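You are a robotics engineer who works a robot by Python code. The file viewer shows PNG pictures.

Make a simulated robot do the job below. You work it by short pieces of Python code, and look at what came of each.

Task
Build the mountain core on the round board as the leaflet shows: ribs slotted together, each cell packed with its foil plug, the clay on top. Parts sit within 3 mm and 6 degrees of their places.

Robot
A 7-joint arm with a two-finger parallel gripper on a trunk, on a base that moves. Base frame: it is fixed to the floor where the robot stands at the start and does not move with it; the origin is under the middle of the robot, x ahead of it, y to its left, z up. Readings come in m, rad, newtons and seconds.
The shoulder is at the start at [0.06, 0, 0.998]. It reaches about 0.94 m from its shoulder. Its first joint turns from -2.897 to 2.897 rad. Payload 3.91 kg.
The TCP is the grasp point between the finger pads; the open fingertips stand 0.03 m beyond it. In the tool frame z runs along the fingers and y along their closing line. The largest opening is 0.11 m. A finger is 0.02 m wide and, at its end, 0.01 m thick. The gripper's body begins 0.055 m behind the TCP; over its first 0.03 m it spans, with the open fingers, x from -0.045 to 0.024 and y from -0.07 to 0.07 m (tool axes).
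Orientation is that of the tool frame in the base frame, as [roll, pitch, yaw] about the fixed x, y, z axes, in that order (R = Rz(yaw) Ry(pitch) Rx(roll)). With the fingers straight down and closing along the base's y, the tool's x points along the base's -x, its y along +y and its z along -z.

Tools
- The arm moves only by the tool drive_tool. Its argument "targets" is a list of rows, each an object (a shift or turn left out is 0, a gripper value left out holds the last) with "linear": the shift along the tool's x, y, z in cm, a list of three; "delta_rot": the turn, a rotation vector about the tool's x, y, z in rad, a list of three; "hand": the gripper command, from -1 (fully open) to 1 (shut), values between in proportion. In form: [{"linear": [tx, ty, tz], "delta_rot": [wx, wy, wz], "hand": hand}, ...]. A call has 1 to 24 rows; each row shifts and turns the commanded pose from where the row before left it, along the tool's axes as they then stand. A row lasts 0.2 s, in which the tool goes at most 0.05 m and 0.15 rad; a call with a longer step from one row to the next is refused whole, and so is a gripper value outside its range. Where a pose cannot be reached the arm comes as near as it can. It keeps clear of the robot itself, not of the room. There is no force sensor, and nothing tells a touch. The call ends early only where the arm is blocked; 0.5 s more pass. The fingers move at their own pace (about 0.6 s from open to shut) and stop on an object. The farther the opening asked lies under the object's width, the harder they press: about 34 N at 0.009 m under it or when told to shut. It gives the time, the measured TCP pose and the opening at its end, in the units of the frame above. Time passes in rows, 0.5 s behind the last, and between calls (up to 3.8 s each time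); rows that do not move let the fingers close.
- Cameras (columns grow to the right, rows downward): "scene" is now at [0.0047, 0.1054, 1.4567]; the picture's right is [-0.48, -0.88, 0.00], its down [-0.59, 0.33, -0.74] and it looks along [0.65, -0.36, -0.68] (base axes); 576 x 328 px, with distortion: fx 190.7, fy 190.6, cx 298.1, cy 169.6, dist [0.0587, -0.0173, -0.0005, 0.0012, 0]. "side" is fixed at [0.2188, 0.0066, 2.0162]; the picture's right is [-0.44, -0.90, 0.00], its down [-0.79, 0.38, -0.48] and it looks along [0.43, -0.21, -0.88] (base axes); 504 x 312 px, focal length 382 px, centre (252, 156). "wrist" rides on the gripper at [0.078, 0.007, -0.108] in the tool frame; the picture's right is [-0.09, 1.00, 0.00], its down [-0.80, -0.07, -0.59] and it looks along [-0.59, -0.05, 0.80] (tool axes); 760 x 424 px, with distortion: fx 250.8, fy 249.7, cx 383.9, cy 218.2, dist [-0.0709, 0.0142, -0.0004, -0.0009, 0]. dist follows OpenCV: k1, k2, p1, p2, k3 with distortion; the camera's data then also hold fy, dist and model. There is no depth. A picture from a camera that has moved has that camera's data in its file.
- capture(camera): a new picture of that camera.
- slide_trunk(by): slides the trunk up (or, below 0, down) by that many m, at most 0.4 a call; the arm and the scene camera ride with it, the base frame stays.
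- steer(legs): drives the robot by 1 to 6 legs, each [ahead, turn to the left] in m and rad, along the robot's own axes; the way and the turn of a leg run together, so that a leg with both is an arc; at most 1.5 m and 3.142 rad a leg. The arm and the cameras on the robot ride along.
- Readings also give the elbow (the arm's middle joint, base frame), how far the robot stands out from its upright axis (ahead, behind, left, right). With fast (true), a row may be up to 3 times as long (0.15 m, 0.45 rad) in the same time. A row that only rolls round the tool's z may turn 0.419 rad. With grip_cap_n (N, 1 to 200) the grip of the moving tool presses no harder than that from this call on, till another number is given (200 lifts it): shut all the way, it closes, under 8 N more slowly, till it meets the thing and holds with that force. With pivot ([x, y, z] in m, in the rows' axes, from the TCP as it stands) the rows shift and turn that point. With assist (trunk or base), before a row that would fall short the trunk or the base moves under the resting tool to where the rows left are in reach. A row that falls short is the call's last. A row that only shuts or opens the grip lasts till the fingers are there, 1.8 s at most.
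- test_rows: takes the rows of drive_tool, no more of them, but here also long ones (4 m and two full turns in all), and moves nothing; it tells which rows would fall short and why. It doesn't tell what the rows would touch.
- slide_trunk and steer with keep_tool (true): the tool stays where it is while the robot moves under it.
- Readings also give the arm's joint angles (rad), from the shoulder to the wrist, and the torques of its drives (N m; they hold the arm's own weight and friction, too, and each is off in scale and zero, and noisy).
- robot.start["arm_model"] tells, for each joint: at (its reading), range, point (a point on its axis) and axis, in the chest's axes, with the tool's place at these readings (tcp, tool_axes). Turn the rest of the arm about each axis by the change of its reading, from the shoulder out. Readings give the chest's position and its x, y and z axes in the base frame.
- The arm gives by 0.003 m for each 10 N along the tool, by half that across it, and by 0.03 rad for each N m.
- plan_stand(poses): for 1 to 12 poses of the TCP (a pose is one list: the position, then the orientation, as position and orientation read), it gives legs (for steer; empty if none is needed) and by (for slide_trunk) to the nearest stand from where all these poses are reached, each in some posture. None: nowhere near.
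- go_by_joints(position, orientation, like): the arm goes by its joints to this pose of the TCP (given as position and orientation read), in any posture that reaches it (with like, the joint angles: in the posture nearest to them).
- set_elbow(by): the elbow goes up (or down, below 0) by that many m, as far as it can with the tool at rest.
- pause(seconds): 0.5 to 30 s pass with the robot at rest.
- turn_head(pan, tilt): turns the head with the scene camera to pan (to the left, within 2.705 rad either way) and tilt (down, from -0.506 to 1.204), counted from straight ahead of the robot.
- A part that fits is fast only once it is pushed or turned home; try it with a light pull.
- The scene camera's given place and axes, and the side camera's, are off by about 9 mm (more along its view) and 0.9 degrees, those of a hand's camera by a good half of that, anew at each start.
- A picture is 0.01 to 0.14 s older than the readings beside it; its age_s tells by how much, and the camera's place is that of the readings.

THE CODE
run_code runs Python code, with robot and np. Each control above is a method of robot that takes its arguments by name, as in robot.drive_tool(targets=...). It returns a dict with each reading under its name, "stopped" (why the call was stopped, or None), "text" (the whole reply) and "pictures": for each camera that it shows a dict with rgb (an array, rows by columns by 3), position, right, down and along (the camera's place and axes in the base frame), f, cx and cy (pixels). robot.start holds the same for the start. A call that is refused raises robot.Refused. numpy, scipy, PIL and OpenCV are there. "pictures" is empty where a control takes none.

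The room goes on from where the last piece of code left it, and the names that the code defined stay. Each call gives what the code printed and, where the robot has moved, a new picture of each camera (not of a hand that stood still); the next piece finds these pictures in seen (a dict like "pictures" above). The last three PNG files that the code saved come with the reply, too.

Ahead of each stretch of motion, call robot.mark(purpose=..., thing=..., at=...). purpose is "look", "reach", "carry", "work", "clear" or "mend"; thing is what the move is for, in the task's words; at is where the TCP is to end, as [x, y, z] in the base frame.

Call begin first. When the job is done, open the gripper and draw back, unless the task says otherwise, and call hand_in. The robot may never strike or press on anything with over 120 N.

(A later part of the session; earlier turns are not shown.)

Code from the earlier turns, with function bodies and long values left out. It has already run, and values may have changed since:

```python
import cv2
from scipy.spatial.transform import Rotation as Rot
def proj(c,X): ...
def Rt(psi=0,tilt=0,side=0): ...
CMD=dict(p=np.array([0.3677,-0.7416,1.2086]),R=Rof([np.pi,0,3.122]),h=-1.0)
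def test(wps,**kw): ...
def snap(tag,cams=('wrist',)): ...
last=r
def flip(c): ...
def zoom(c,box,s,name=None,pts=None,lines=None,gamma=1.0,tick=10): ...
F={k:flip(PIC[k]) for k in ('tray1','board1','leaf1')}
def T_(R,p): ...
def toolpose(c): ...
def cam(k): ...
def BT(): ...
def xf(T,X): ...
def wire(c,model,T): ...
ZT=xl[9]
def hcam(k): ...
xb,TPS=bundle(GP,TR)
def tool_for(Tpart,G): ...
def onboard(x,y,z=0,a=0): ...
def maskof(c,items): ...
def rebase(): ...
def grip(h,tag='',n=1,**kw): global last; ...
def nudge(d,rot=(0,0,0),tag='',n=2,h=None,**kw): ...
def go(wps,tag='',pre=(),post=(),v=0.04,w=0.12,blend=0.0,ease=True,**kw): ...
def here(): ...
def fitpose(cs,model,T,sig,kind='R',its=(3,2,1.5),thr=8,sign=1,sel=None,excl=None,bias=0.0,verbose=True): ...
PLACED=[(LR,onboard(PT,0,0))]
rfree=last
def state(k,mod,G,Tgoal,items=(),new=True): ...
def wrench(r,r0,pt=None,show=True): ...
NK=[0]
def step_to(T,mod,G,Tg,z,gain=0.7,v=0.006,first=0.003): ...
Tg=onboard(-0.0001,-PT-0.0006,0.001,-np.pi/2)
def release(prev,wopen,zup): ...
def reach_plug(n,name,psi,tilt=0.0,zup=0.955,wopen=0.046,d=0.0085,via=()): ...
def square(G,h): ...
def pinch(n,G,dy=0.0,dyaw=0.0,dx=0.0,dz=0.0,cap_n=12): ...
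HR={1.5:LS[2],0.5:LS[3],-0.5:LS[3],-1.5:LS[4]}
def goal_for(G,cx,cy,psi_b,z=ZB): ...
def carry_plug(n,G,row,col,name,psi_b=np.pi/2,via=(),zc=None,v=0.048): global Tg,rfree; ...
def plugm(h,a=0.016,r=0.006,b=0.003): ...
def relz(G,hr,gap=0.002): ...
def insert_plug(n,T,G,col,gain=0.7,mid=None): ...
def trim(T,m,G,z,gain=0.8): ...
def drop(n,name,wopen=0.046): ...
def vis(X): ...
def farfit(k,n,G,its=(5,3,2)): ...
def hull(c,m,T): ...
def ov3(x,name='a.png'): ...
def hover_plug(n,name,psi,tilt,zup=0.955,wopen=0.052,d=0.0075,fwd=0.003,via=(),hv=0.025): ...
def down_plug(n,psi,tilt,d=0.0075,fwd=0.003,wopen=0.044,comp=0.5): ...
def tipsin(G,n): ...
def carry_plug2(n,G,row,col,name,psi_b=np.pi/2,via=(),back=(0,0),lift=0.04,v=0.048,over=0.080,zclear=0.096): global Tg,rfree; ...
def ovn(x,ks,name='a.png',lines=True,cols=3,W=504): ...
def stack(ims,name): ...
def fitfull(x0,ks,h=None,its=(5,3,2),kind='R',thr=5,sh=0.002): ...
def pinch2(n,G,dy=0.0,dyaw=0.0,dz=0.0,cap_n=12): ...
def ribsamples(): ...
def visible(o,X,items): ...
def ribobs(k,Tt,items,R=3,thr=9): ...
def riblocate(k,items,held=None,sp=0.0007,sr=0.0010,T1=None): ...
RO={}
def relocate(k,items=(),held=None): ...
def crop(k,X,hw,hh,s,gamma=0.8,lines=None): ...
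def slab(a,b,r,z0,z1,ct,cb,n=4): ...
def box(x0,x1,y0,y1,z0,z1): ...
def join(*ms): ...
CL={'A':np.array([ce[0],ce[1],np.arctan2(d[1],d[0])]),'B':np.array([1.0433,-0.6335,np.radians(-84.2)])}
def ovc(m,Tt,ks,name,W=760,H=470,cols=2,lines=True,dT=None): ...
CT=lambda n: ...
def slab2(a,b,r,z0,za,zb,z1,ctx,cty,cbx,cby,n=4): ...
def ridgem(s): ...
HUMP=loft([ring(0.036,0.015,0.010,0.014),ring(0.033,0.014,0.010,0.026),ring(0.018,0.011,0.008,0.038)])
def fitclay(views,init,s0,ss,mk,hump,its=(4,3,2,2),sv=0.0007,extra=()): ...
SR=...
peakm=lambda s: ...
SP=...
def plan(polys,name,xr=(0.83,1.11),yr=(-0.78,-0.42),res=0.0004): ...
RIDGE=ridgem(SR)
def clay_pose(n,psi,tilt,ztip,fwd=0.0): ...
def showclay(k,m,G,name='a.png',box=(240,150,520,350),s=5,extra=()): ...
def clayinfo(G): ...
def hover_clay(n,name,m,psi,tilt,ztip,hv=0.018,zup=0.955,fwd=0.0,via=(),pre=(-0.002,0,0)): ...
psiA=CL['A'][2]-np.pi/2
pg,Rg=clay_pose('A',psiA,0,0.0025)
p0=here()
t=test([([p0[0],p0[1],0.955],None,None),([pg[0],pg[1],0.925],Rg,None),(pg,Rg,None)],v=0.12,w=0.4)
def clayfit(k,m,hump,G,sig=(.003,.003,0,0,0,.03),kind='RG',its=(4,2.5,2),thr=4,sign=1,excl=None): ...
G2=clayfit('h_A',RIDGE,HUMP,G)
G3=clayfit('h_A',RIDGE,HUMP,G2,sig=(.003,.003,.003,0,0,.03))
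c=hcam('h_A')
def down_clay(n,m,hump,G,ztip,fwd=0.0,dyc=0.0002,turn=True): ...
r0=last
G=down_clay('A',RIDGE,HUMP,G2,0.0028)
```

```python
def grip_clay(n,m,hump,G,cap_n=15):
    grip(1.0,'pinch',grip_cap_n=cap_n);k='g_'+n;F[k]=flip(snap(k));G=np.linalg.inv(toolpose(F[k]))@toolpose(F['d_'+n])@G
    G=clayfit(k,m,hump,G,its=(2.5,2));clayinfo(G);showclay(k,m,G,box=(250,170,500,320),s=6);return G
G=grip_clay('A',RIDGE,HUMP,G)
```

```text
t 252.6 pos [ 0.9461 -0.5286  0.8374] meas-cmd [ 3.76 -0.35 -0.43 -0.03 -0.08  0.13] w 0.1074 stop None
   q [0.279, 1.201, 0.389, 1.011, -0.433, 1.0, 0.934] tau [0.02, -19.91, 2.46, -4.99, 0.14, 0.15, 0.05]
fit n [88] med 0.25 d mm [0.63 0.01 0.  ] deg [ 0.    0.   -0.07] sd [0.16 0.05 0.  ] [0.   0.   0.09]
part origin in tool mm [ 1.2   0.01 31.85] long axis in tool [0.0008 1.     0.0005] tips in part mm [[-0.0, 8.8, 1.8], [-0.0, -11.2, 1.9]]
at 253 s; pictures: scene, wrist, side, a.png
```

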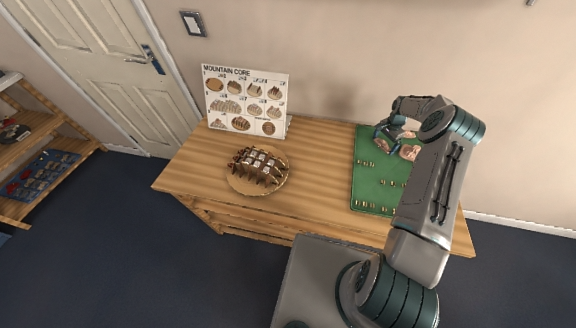

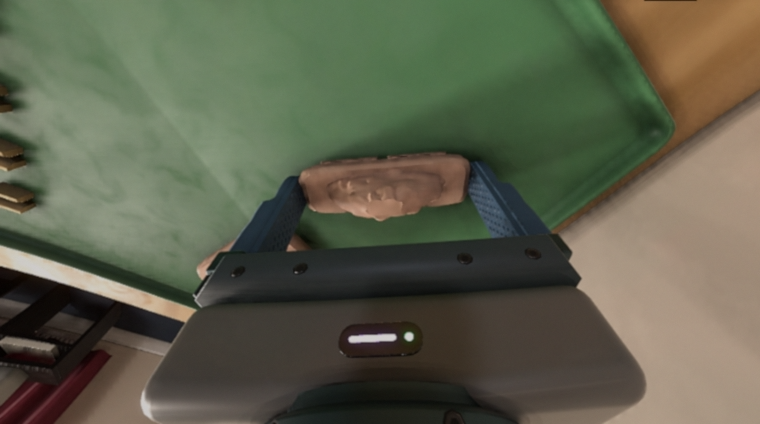

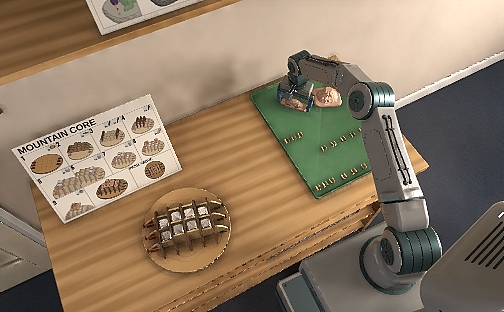

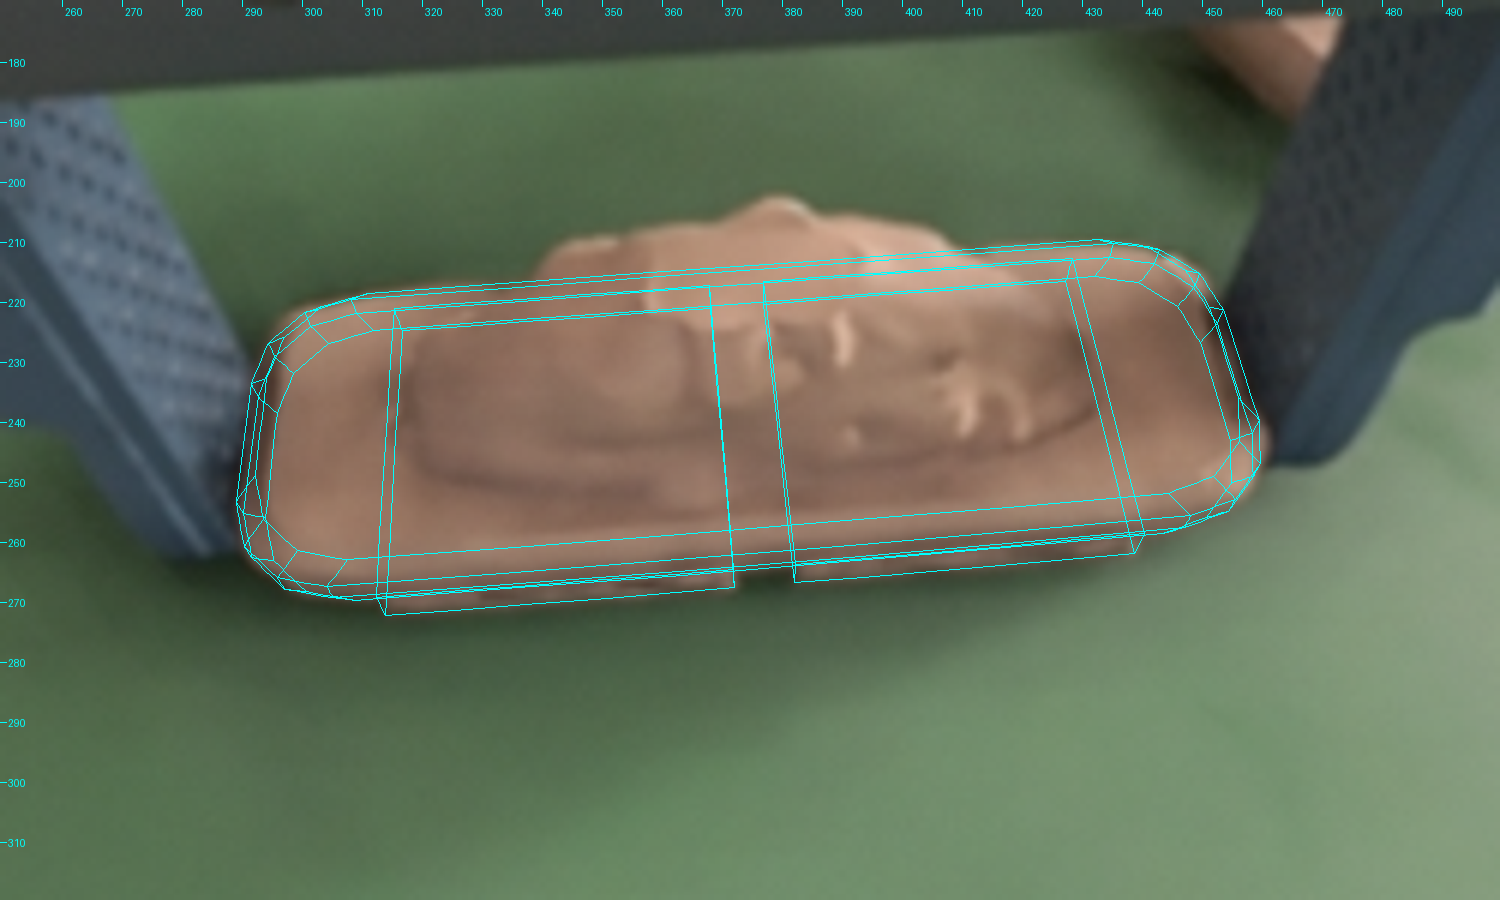

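```python
def clay_goal(G,cy,z,psi_b,cx=0.0):
    best=None
    for a in(0,np.pi):
        Tg=onboard(cx,cy,z,a);p,R=tool_for(Tg,G);s=R[:,1]@(BT()[:3,:3]@np.array([-np.sin(psi_b),np.cos(psi_b),0]))
        if best is None or s>best[0]: best=(s,Tg)
    return best[1]
def carry_clay(n,name,mod,G,cy,z,psi_b,off,over,zc,lift=0.04,back=(0,0),dry=False,v=0.048):
    global Tg,rfree
    Tg=clay_goal(G,cy,z,psi_b);pg,Rg=tool_for(Tg,G);p0=here();ph=pg+BT()[:3,:3]@np.array(off)
    wps=[(p0+[0,0,lift],None,None),([p0[0]+back[0],p0[1]+back[1],zc],None,None),([ph[0],ph[1],zc],Rg,None),(ph+[0,0,over+0.012],Rg,None),(ph+[0,0,over],Rg,None)]
    if dry: return test(wps,v=0.12,w=0.4)
    robot.mark(purpose='carry',thing=name,at=[float(a) for a in pg])
    go(wps,'carry',v=[0.025,0.04,v,0.022,0.012],w=0.14,blend=0.5)
    k='p_'+n;T=state(k,mod,G,Tg,PLACED);rfree=last;return T
RIDGEH=join(RIDGE,HUMP)
ZS={'A':HR[1.5]+0.0009-0.0045,'B':HR[-1.5]+0.0009-0.0045,'P':HR[0.5]+0.0009-0.0045}
args=('A','first clay ridge',RIDGEH,G,0.0624,ZS['A'],np.pi/2,(0,0.0045,0),0.012,0.952)
t=carry_clay(*args,back=(-0.02,0.03),dry=True)
if 'every row' in t['text']:
    T=carry_clay(*args,back=(-0.02,0.03));k='p_A'
    showclay(k,RIDGE,G,box=(250,170,500,320),s=6);zoom(hcam(k),(200,165,560,424),4,'b.png',lines=sum([wire(cam(k),*p) for p in PLACED],[]),pts=RO[k])
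```

```text
9 every row is in reach
carry rows 24
t 257.8 pos [0.6792 0.0915 0.9012] meas-cmd [ 1.46  0.09  0.32 -0.15 -0.06 -0.09] w 0.1073 stop None
   q [-0.583, 1.208, 0.838, 1.051, -0.845, 1.196, -0.07] tau [0.68, -20.34, 4.48, -3.74, -0.03, -0.01, 0.08]
locate n 0 103 med px 0.22 shift [-0.04  0.68 -0.08 -0.    0.01  0.  ]
p_A ribs n 163 med px 0.46 shift [-0.14  0.56 -1.03 -0.02  0.01  0.06]
part - goal (mm, deg; board axes) [ 1.23  5.09 11.76 -0.13 -0.1  -0.06]
at 258 s; pictures: scene, wrist, side, a.png, b.png
```

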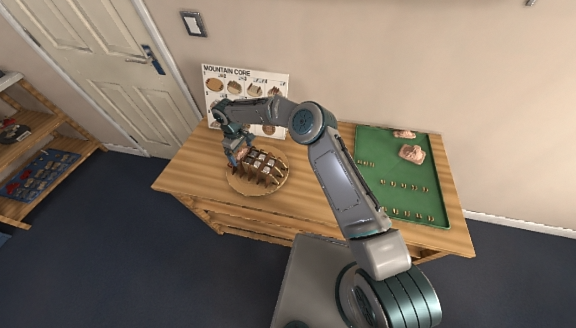

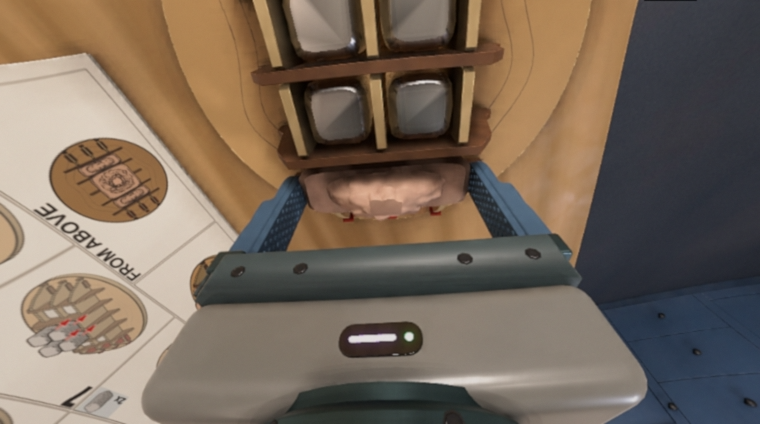

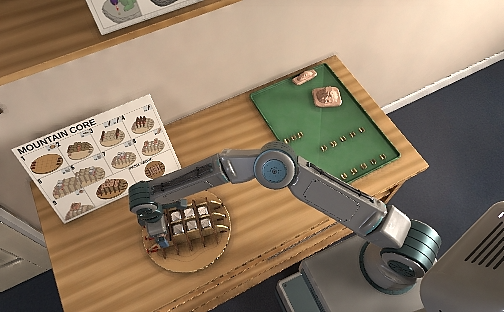

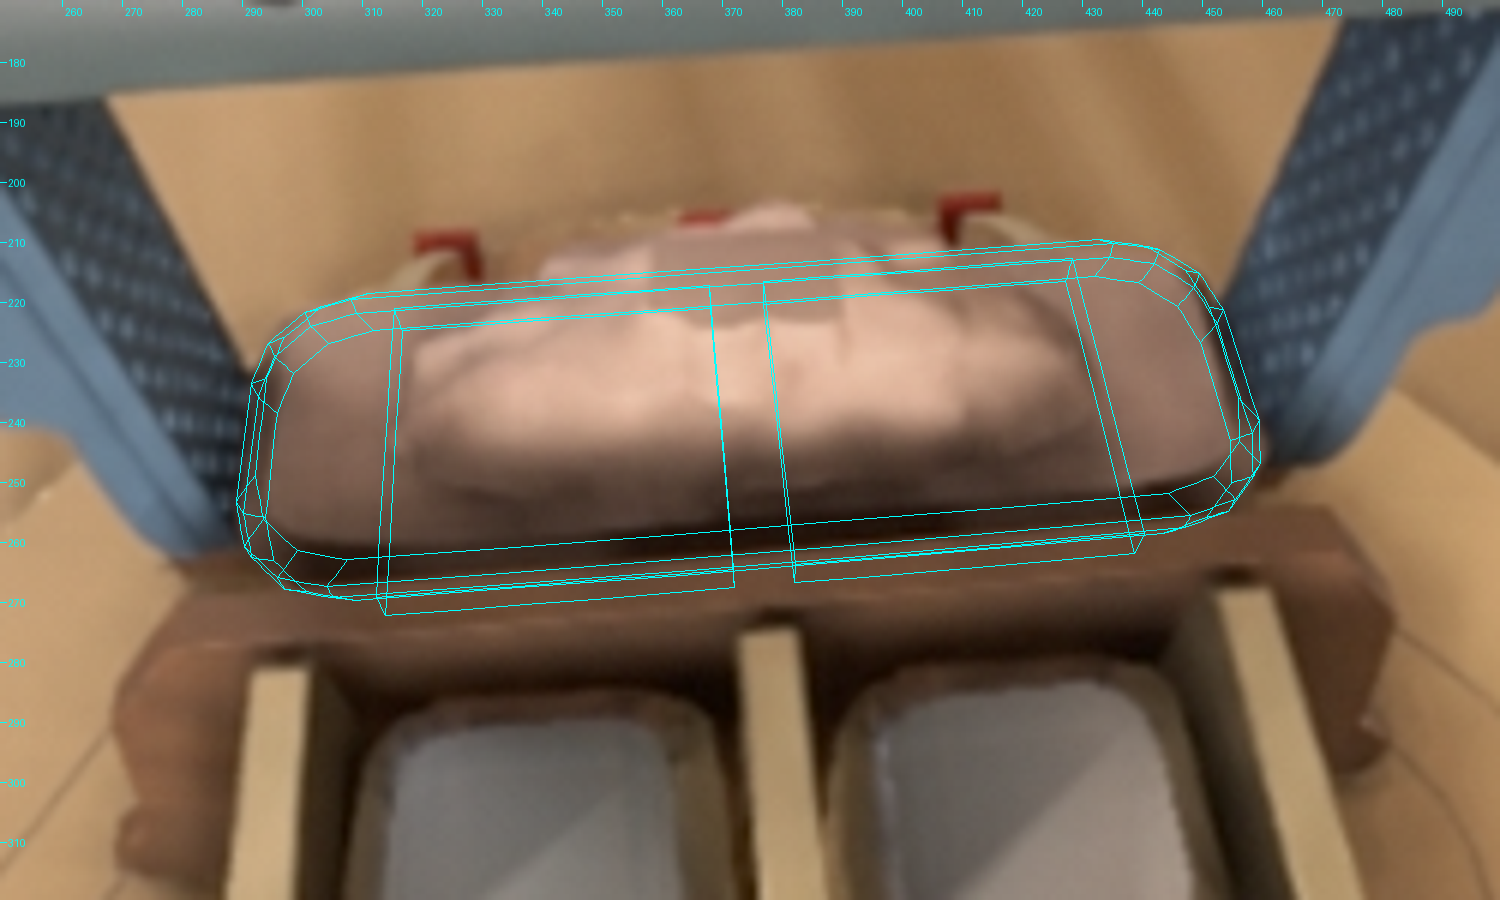

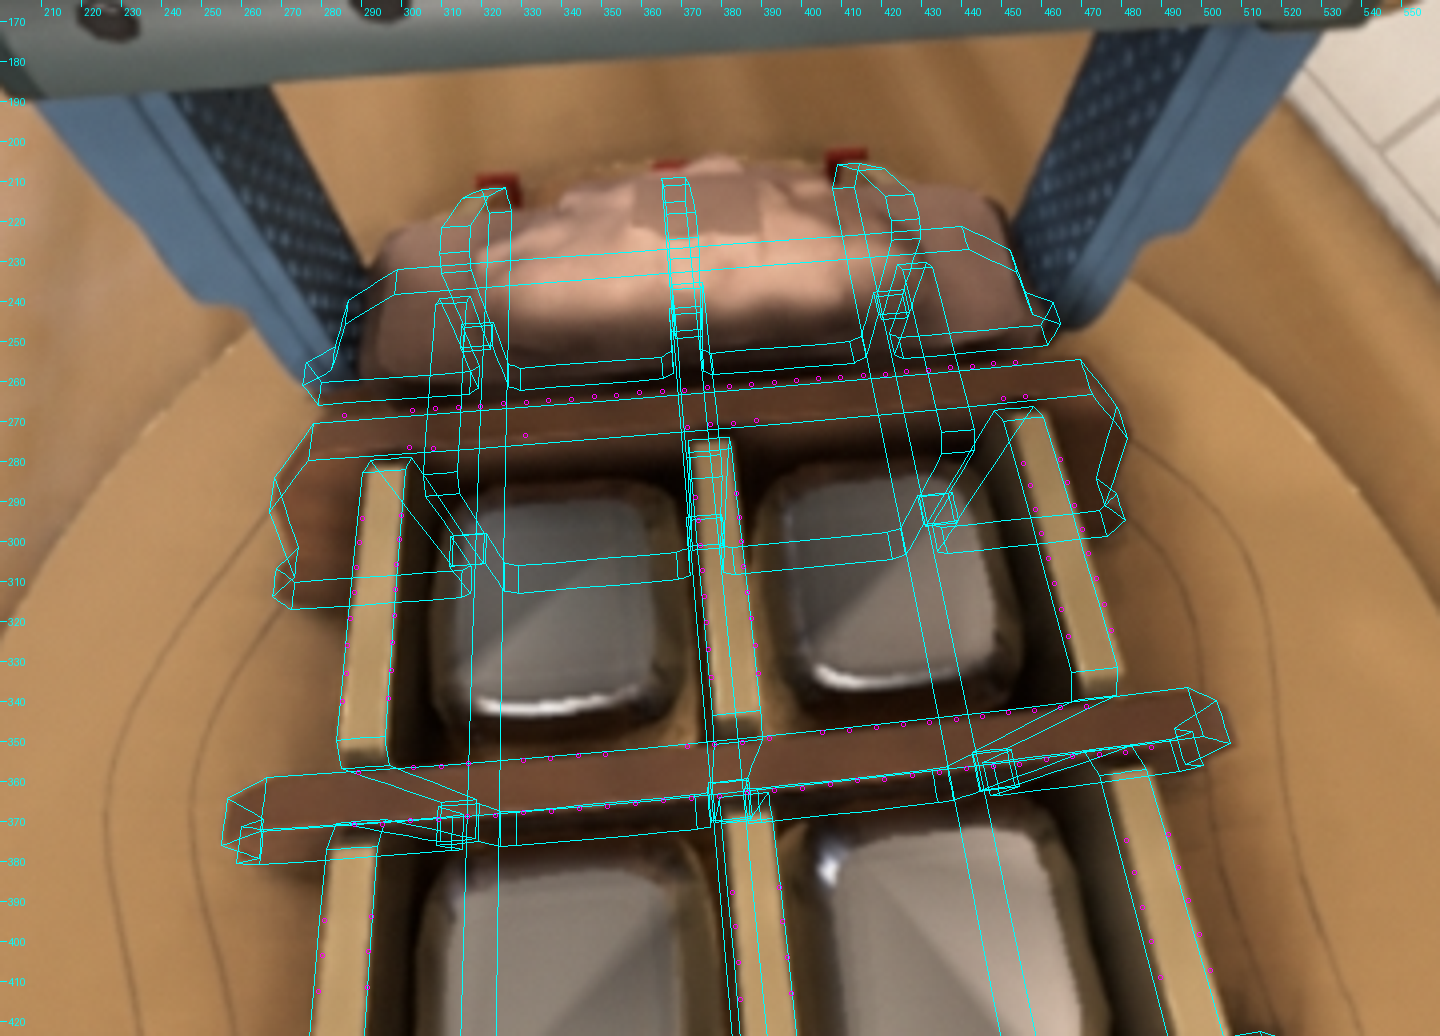

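```python
def clayview(k,m,G):
    showclay(k,m,G,box=(250,170,500,320),s=6);zoom(F[k],(250,170,500,320),6,'b.png',gamma=0.7)
T,e,w=step_to(T,RIDGEH,G,Tg,0.0058,gain=0.9,v=0.005,first=0.003);clayview('s%d'%NK[0],RIDGE,G)
```

```text
down rows 3
t 258.7 pos [0.6774 0.0855 0.8937] meas-cmd [ 1.53 -0.53 -0.43 -0.   -0.12 -0.  ] w 0.1073 stop None
   q [-0.571, 1.204, 0.834, 1.082, -0.846, 1.171, -0.065] tau [0.39, -19.63, 4.64, -4.51, -0.07, 0.13, 0.04]
locate n 0 107 med px 0.22 shift [ 0.22  0.27 -0.06 -0.01  0.01  0.03]
s32 ribs n 161 med px 0.39 shift [ 0.12  0.34 -0.76 -0.02  0.01  0.08]
part - goal (mm, deg; board axes) [ 0.56  0.44  5.84  0.11 -0.01  0.11]
force on tool (board axes) [-0.2  -0.42  0.14  0.2  -0.03 -0.03]
at 259 s; pictures: scene, wrist, side, a.png, b.png
```

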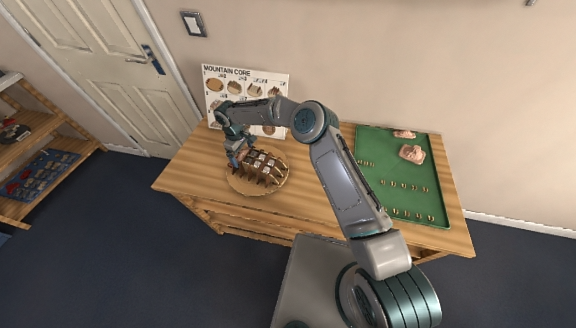

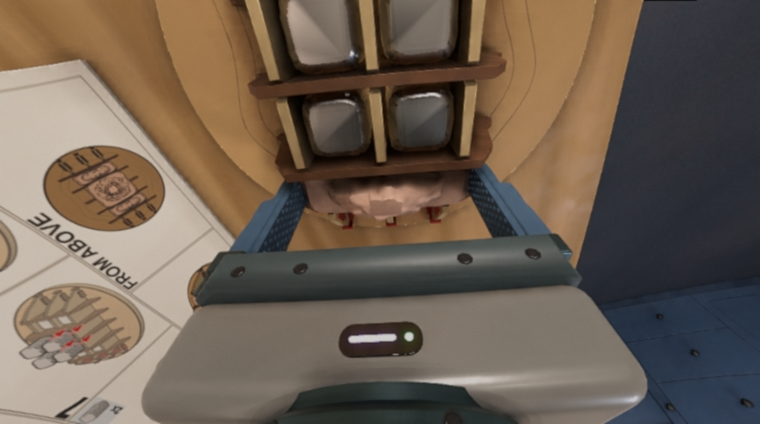

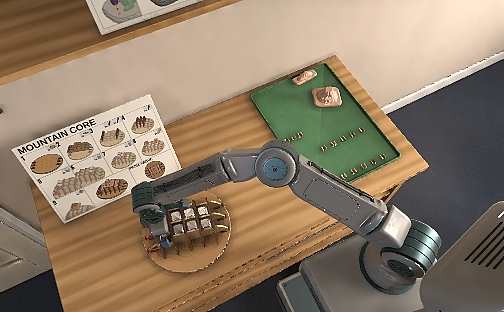

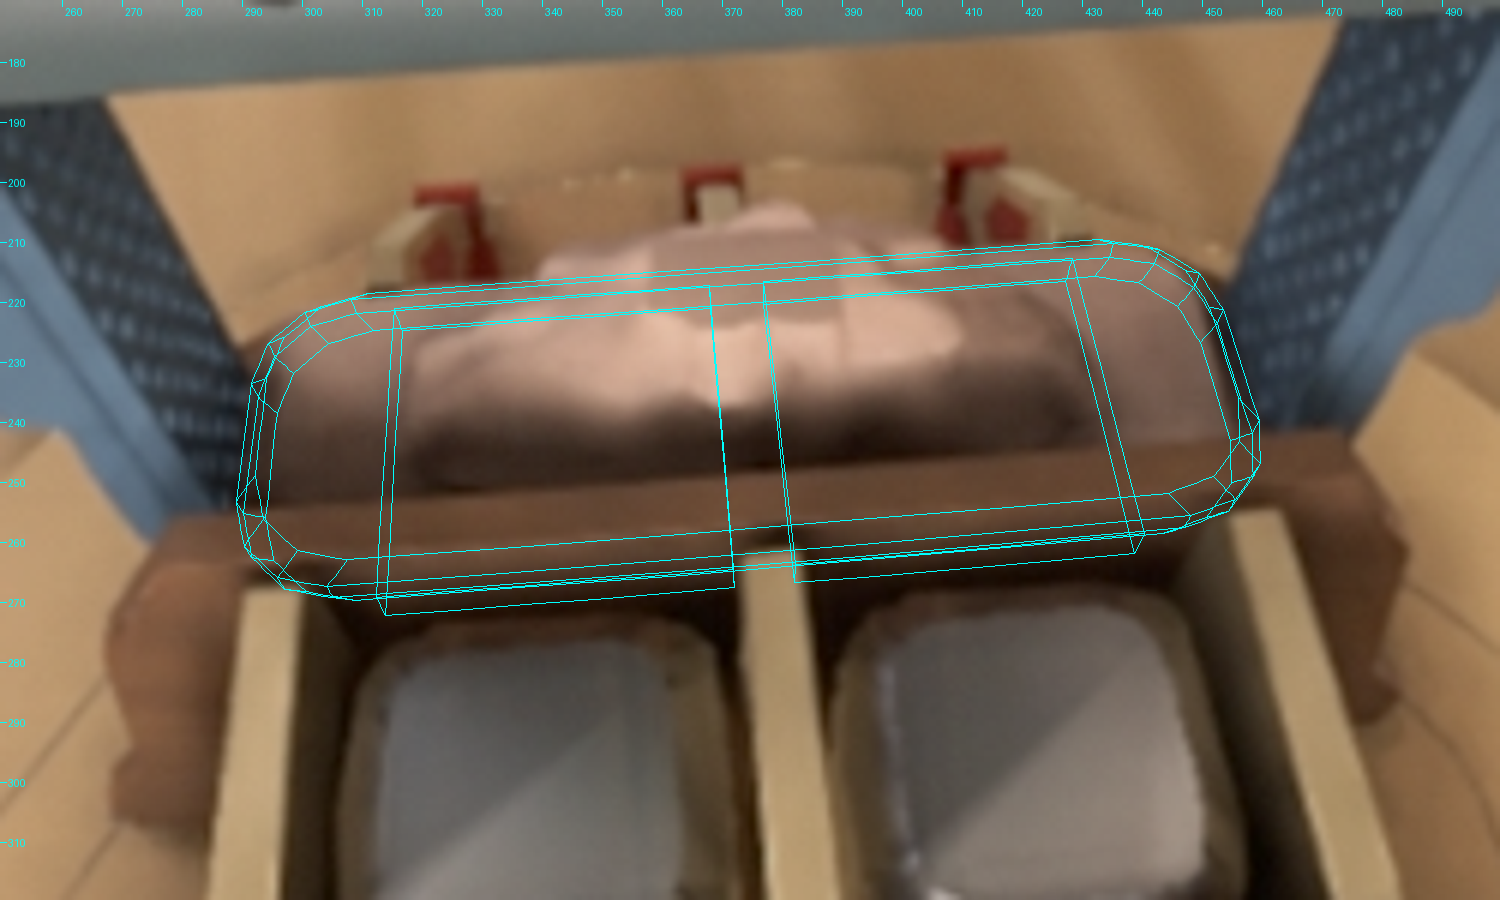

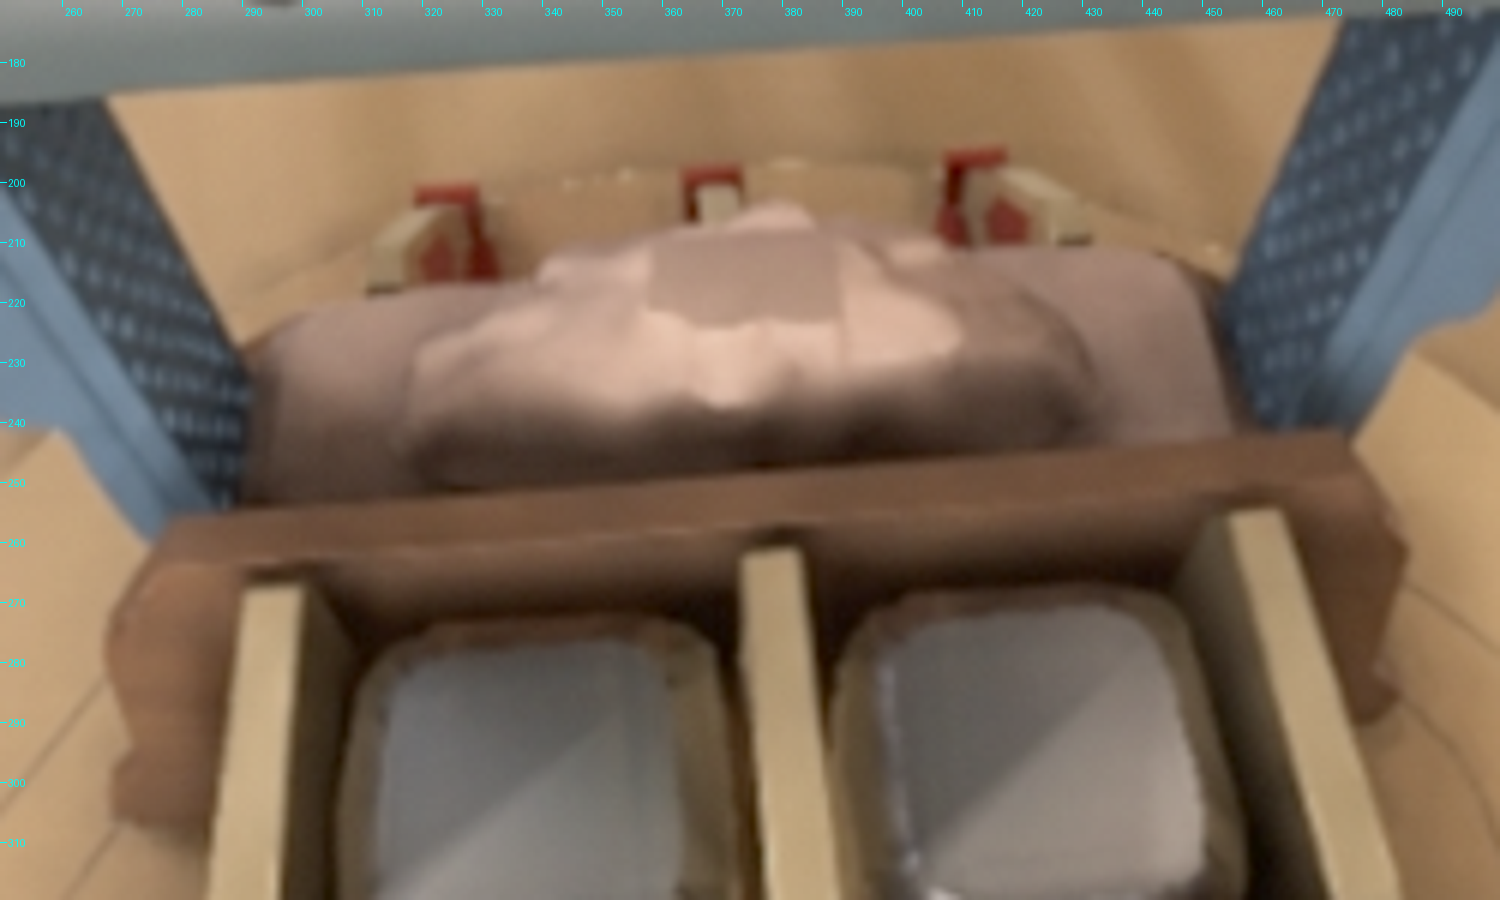

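```python
robot.mark(purpose='work',thing='first clay ridge',at=[float(a) for a in tool_for(Tg,G)[0]])
T,e,w=step_to(T,RIDGEH,G,Tg,-0.0015,gain=1.0,v=0.0025,first=0.001);clayview('s%d'%NK[0],RIDGE,G)
```

```text
down rows 5
t 259.8 pos [0.6767 0.0867 0.8892] meas-cmd [ 1.22  0.2   2.33  0.18 -0.18  0.17] w 0.1073 stop None
   q [-0.572, 1.21, 0.831, 1.086, -0.85, 1.162, -0.063] tau [0.13, -17.23, 3.61, -3.69, -0.04, -0.21, 0.01]
locate n 0 107 med px 0.23 shift [ 0.61 -0.47  0.27 -0.02  0.01  0.01]
s33 ribs n 169 med px 0.35 shift [ 0.29 -0.28 -0.56 -0.02  0.01  0.06]
part - goal (mm, deg; board axes) [ 0.28 -0.29  1.23  0.18 -0.07  0.18]
force on tool (board axes) [-0.43 -1.61  4.72  0.15 -0.08 -0.06]
at 260 s; pictures: scene, wrist, side, a.png, b.png
```

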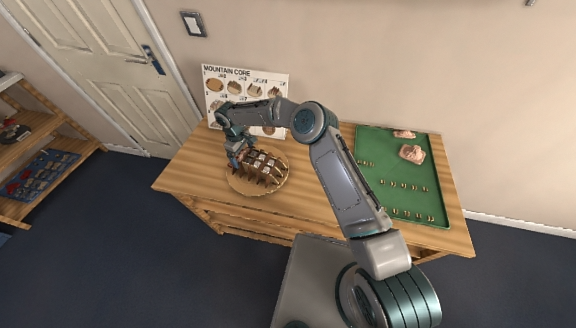

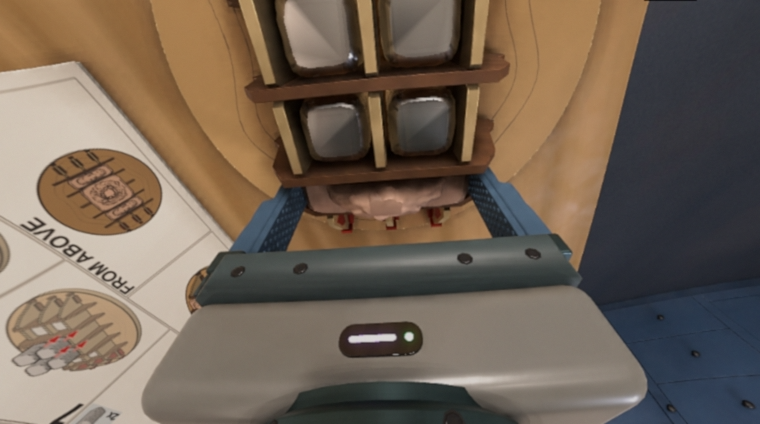

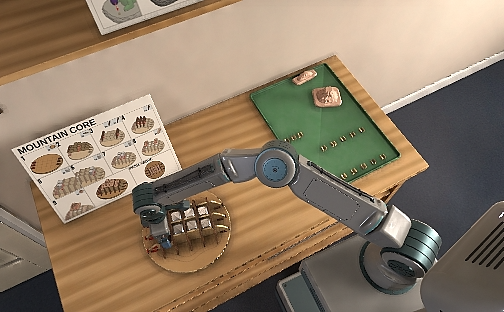

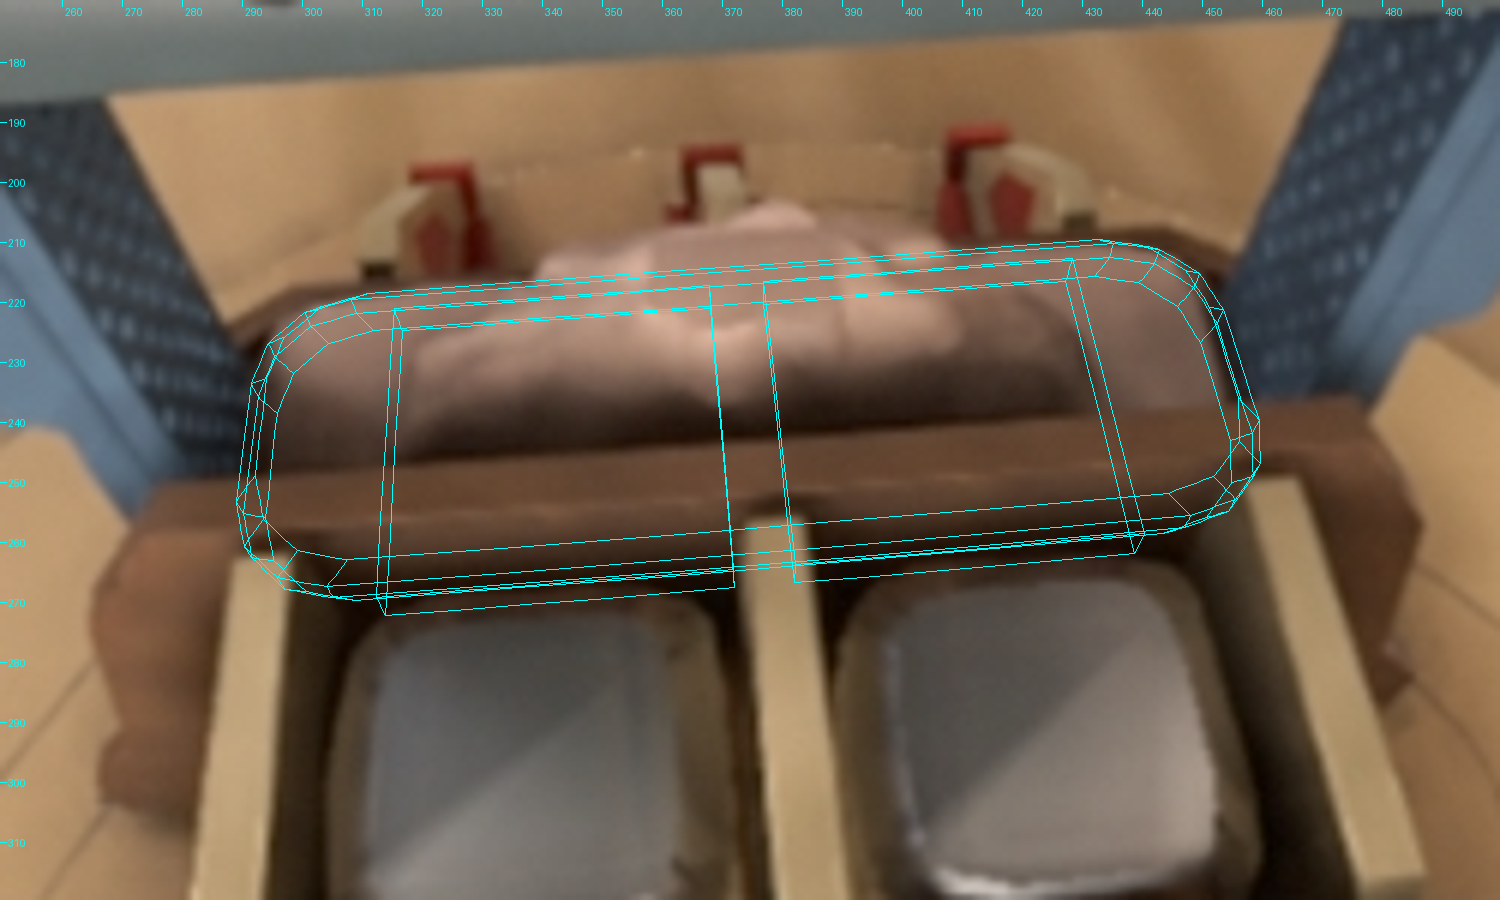

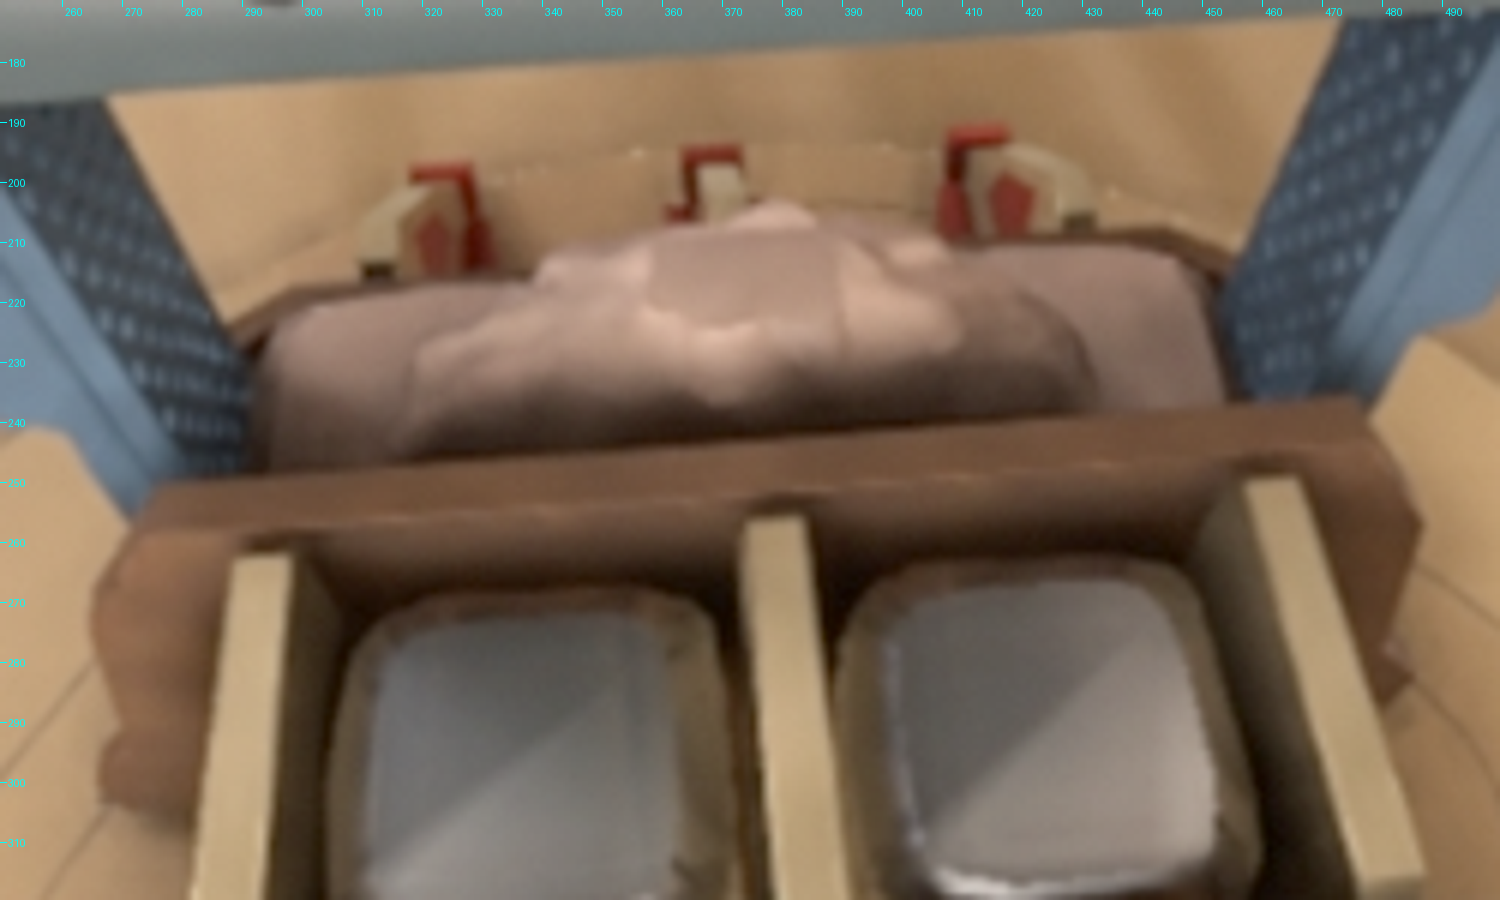

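```python
def press(dz,mod,G,dx=0,dy=0):
    nudge([dx,dy,dz],tag='press',n=2,contact=True);NK[0]+=1;k='s%d'%NK[0];T=state(k,mod,G,Tg,PLACED);wrench(last,rfree,(T@G)[:3,3]);return T
T=press(-3.5,RIDGEH,G);clayview('s%d'%NK[0],RIDGE,G)
```

```text
t 260.5 pos [0.6768 0.0867 0.8892] meas-cmd [ 1.58  0.41  6.51  0.2  -0.18  0.12] w 0.1073 stop None
   q [-0.572, 1.211, 0.829, 1.084, -0.848, 1.161, -0.063] tau [-0.24, -14.81, 2.95, -2.35, 0.02, -0.18, 0.01]
locate n 0 107 med px 0.23 shift [ 0.4  -0.52 -0.26 -0.01  0.    0.01]
s34 ribs n 166 med px 0.34 shift [ 0.06 -0.47 -1.04 -0.02  0.01  0.06]
part - goal (mm, deg; board axes) [ 0.3  -0.23  1.15  0.24 -0.07  0.15]
force on tool (board axes) [ 0.3  -1.43  8.62  0.14  0.01 -0.06]
at 260 s; pictures: scene, wrist, side, a.png, b.png
```

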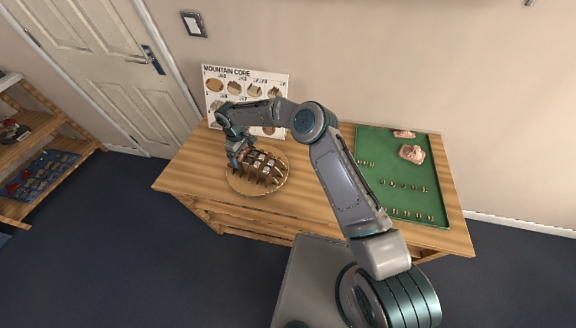

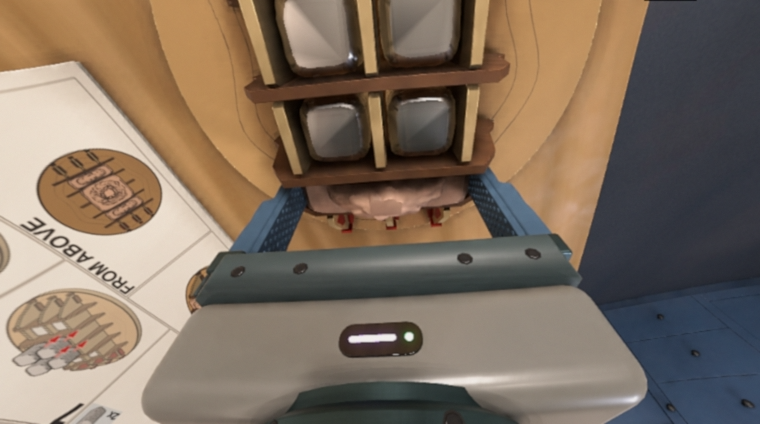

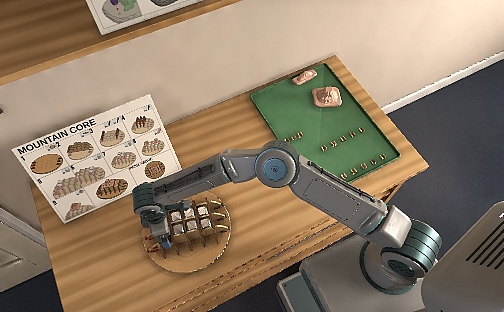

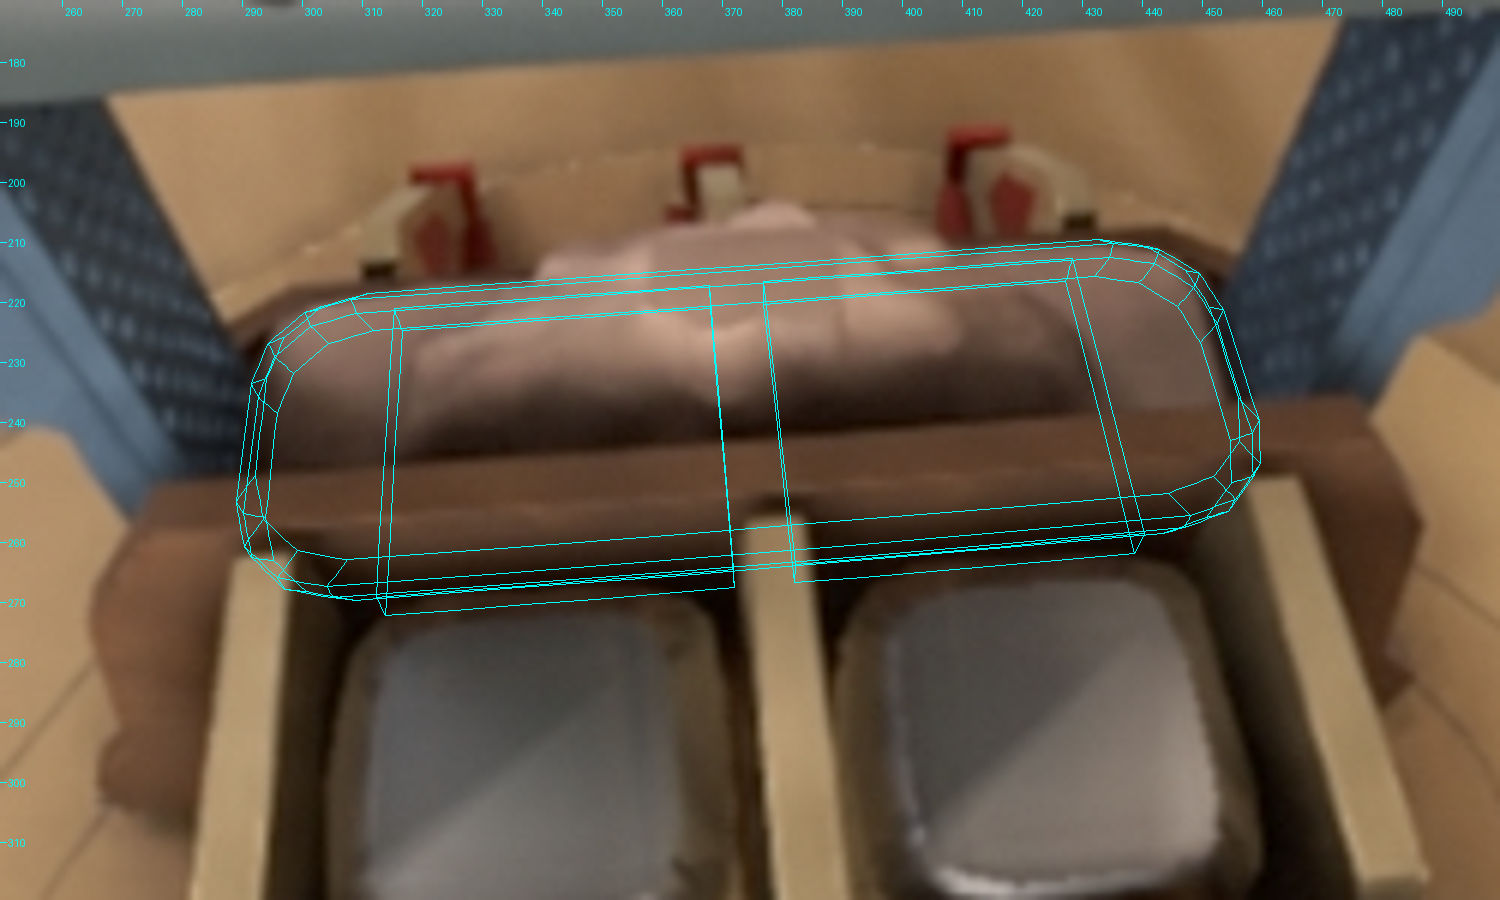

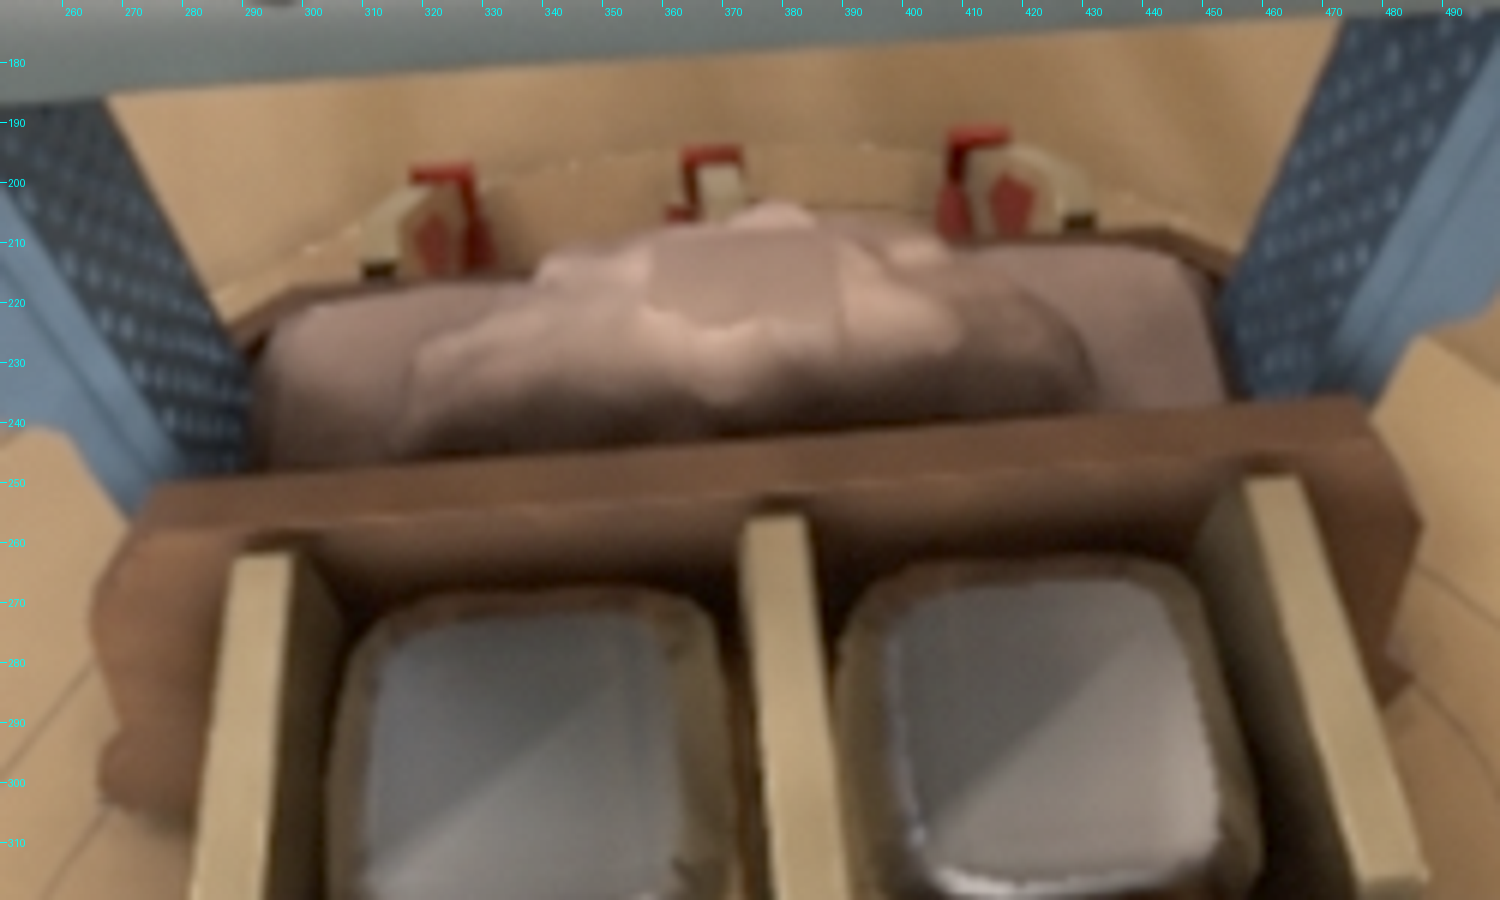

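```python
def letgo(n,name,mod,m,hump,G,unload):
    global CLAY
    Tw=TPS['s%d'%NK[0]]@G;CLAY[n]=Tw;p0=here();robot.mark(purpose='clear',thing=name,at=[float(p0[0]),float(p0[1]),0.965])
    rebase();go([(CMD['p']+[0,0,unload],None,None)],'open',v=unload/2*1.001,ease=False,post=(-1.0,-1.0),contact=True)
    k='r_'+n;F[k]=flip(snap(k));T=relocate(k,PLACED+[(mod,Tw)]);G2=np.linalg.inv(T)@Tw;clayinfo(G2);clayview(k,m,G2);return T,G2
CLAY={}
T,G2=letgo('A','first clay ridge',RIDGEH,RIDGE,HUMP,G,0.006)
```

```text
open rows 4
t 261.3 pos [0.6762 0.0852 0.8895] meas-cmd [ 1.5  -1.37  0.57  0.21 -0.25  0.05] w 0.1098 stop None
   q [-0.569, 1.206, 0.827, 1.094, -0.848, 1.155, -0.059] tau [0.36, -19.28, 4.39, -4.4, 0.03, 0.15, -0.01]
locate n 0 106 med px 0.24 shift [ 0.45 -0.08 -0.68 -0.01  0.    0.04]
r_A ribs n 170 med px 0.35 shift [ 0.35  0.04 -1.51 -0.03  0.01  0.12]
part origin in tool mm [ 0.49  0.07 31.59] long axis in tool [ 0.0017  1.     -0.0003] tips in part mm [[-0.1, 9.5, 1.6], [-0.1, -10.5, 1.6]]
at 261 s; pictures: scene, wrist, side, a.png, b.png
```

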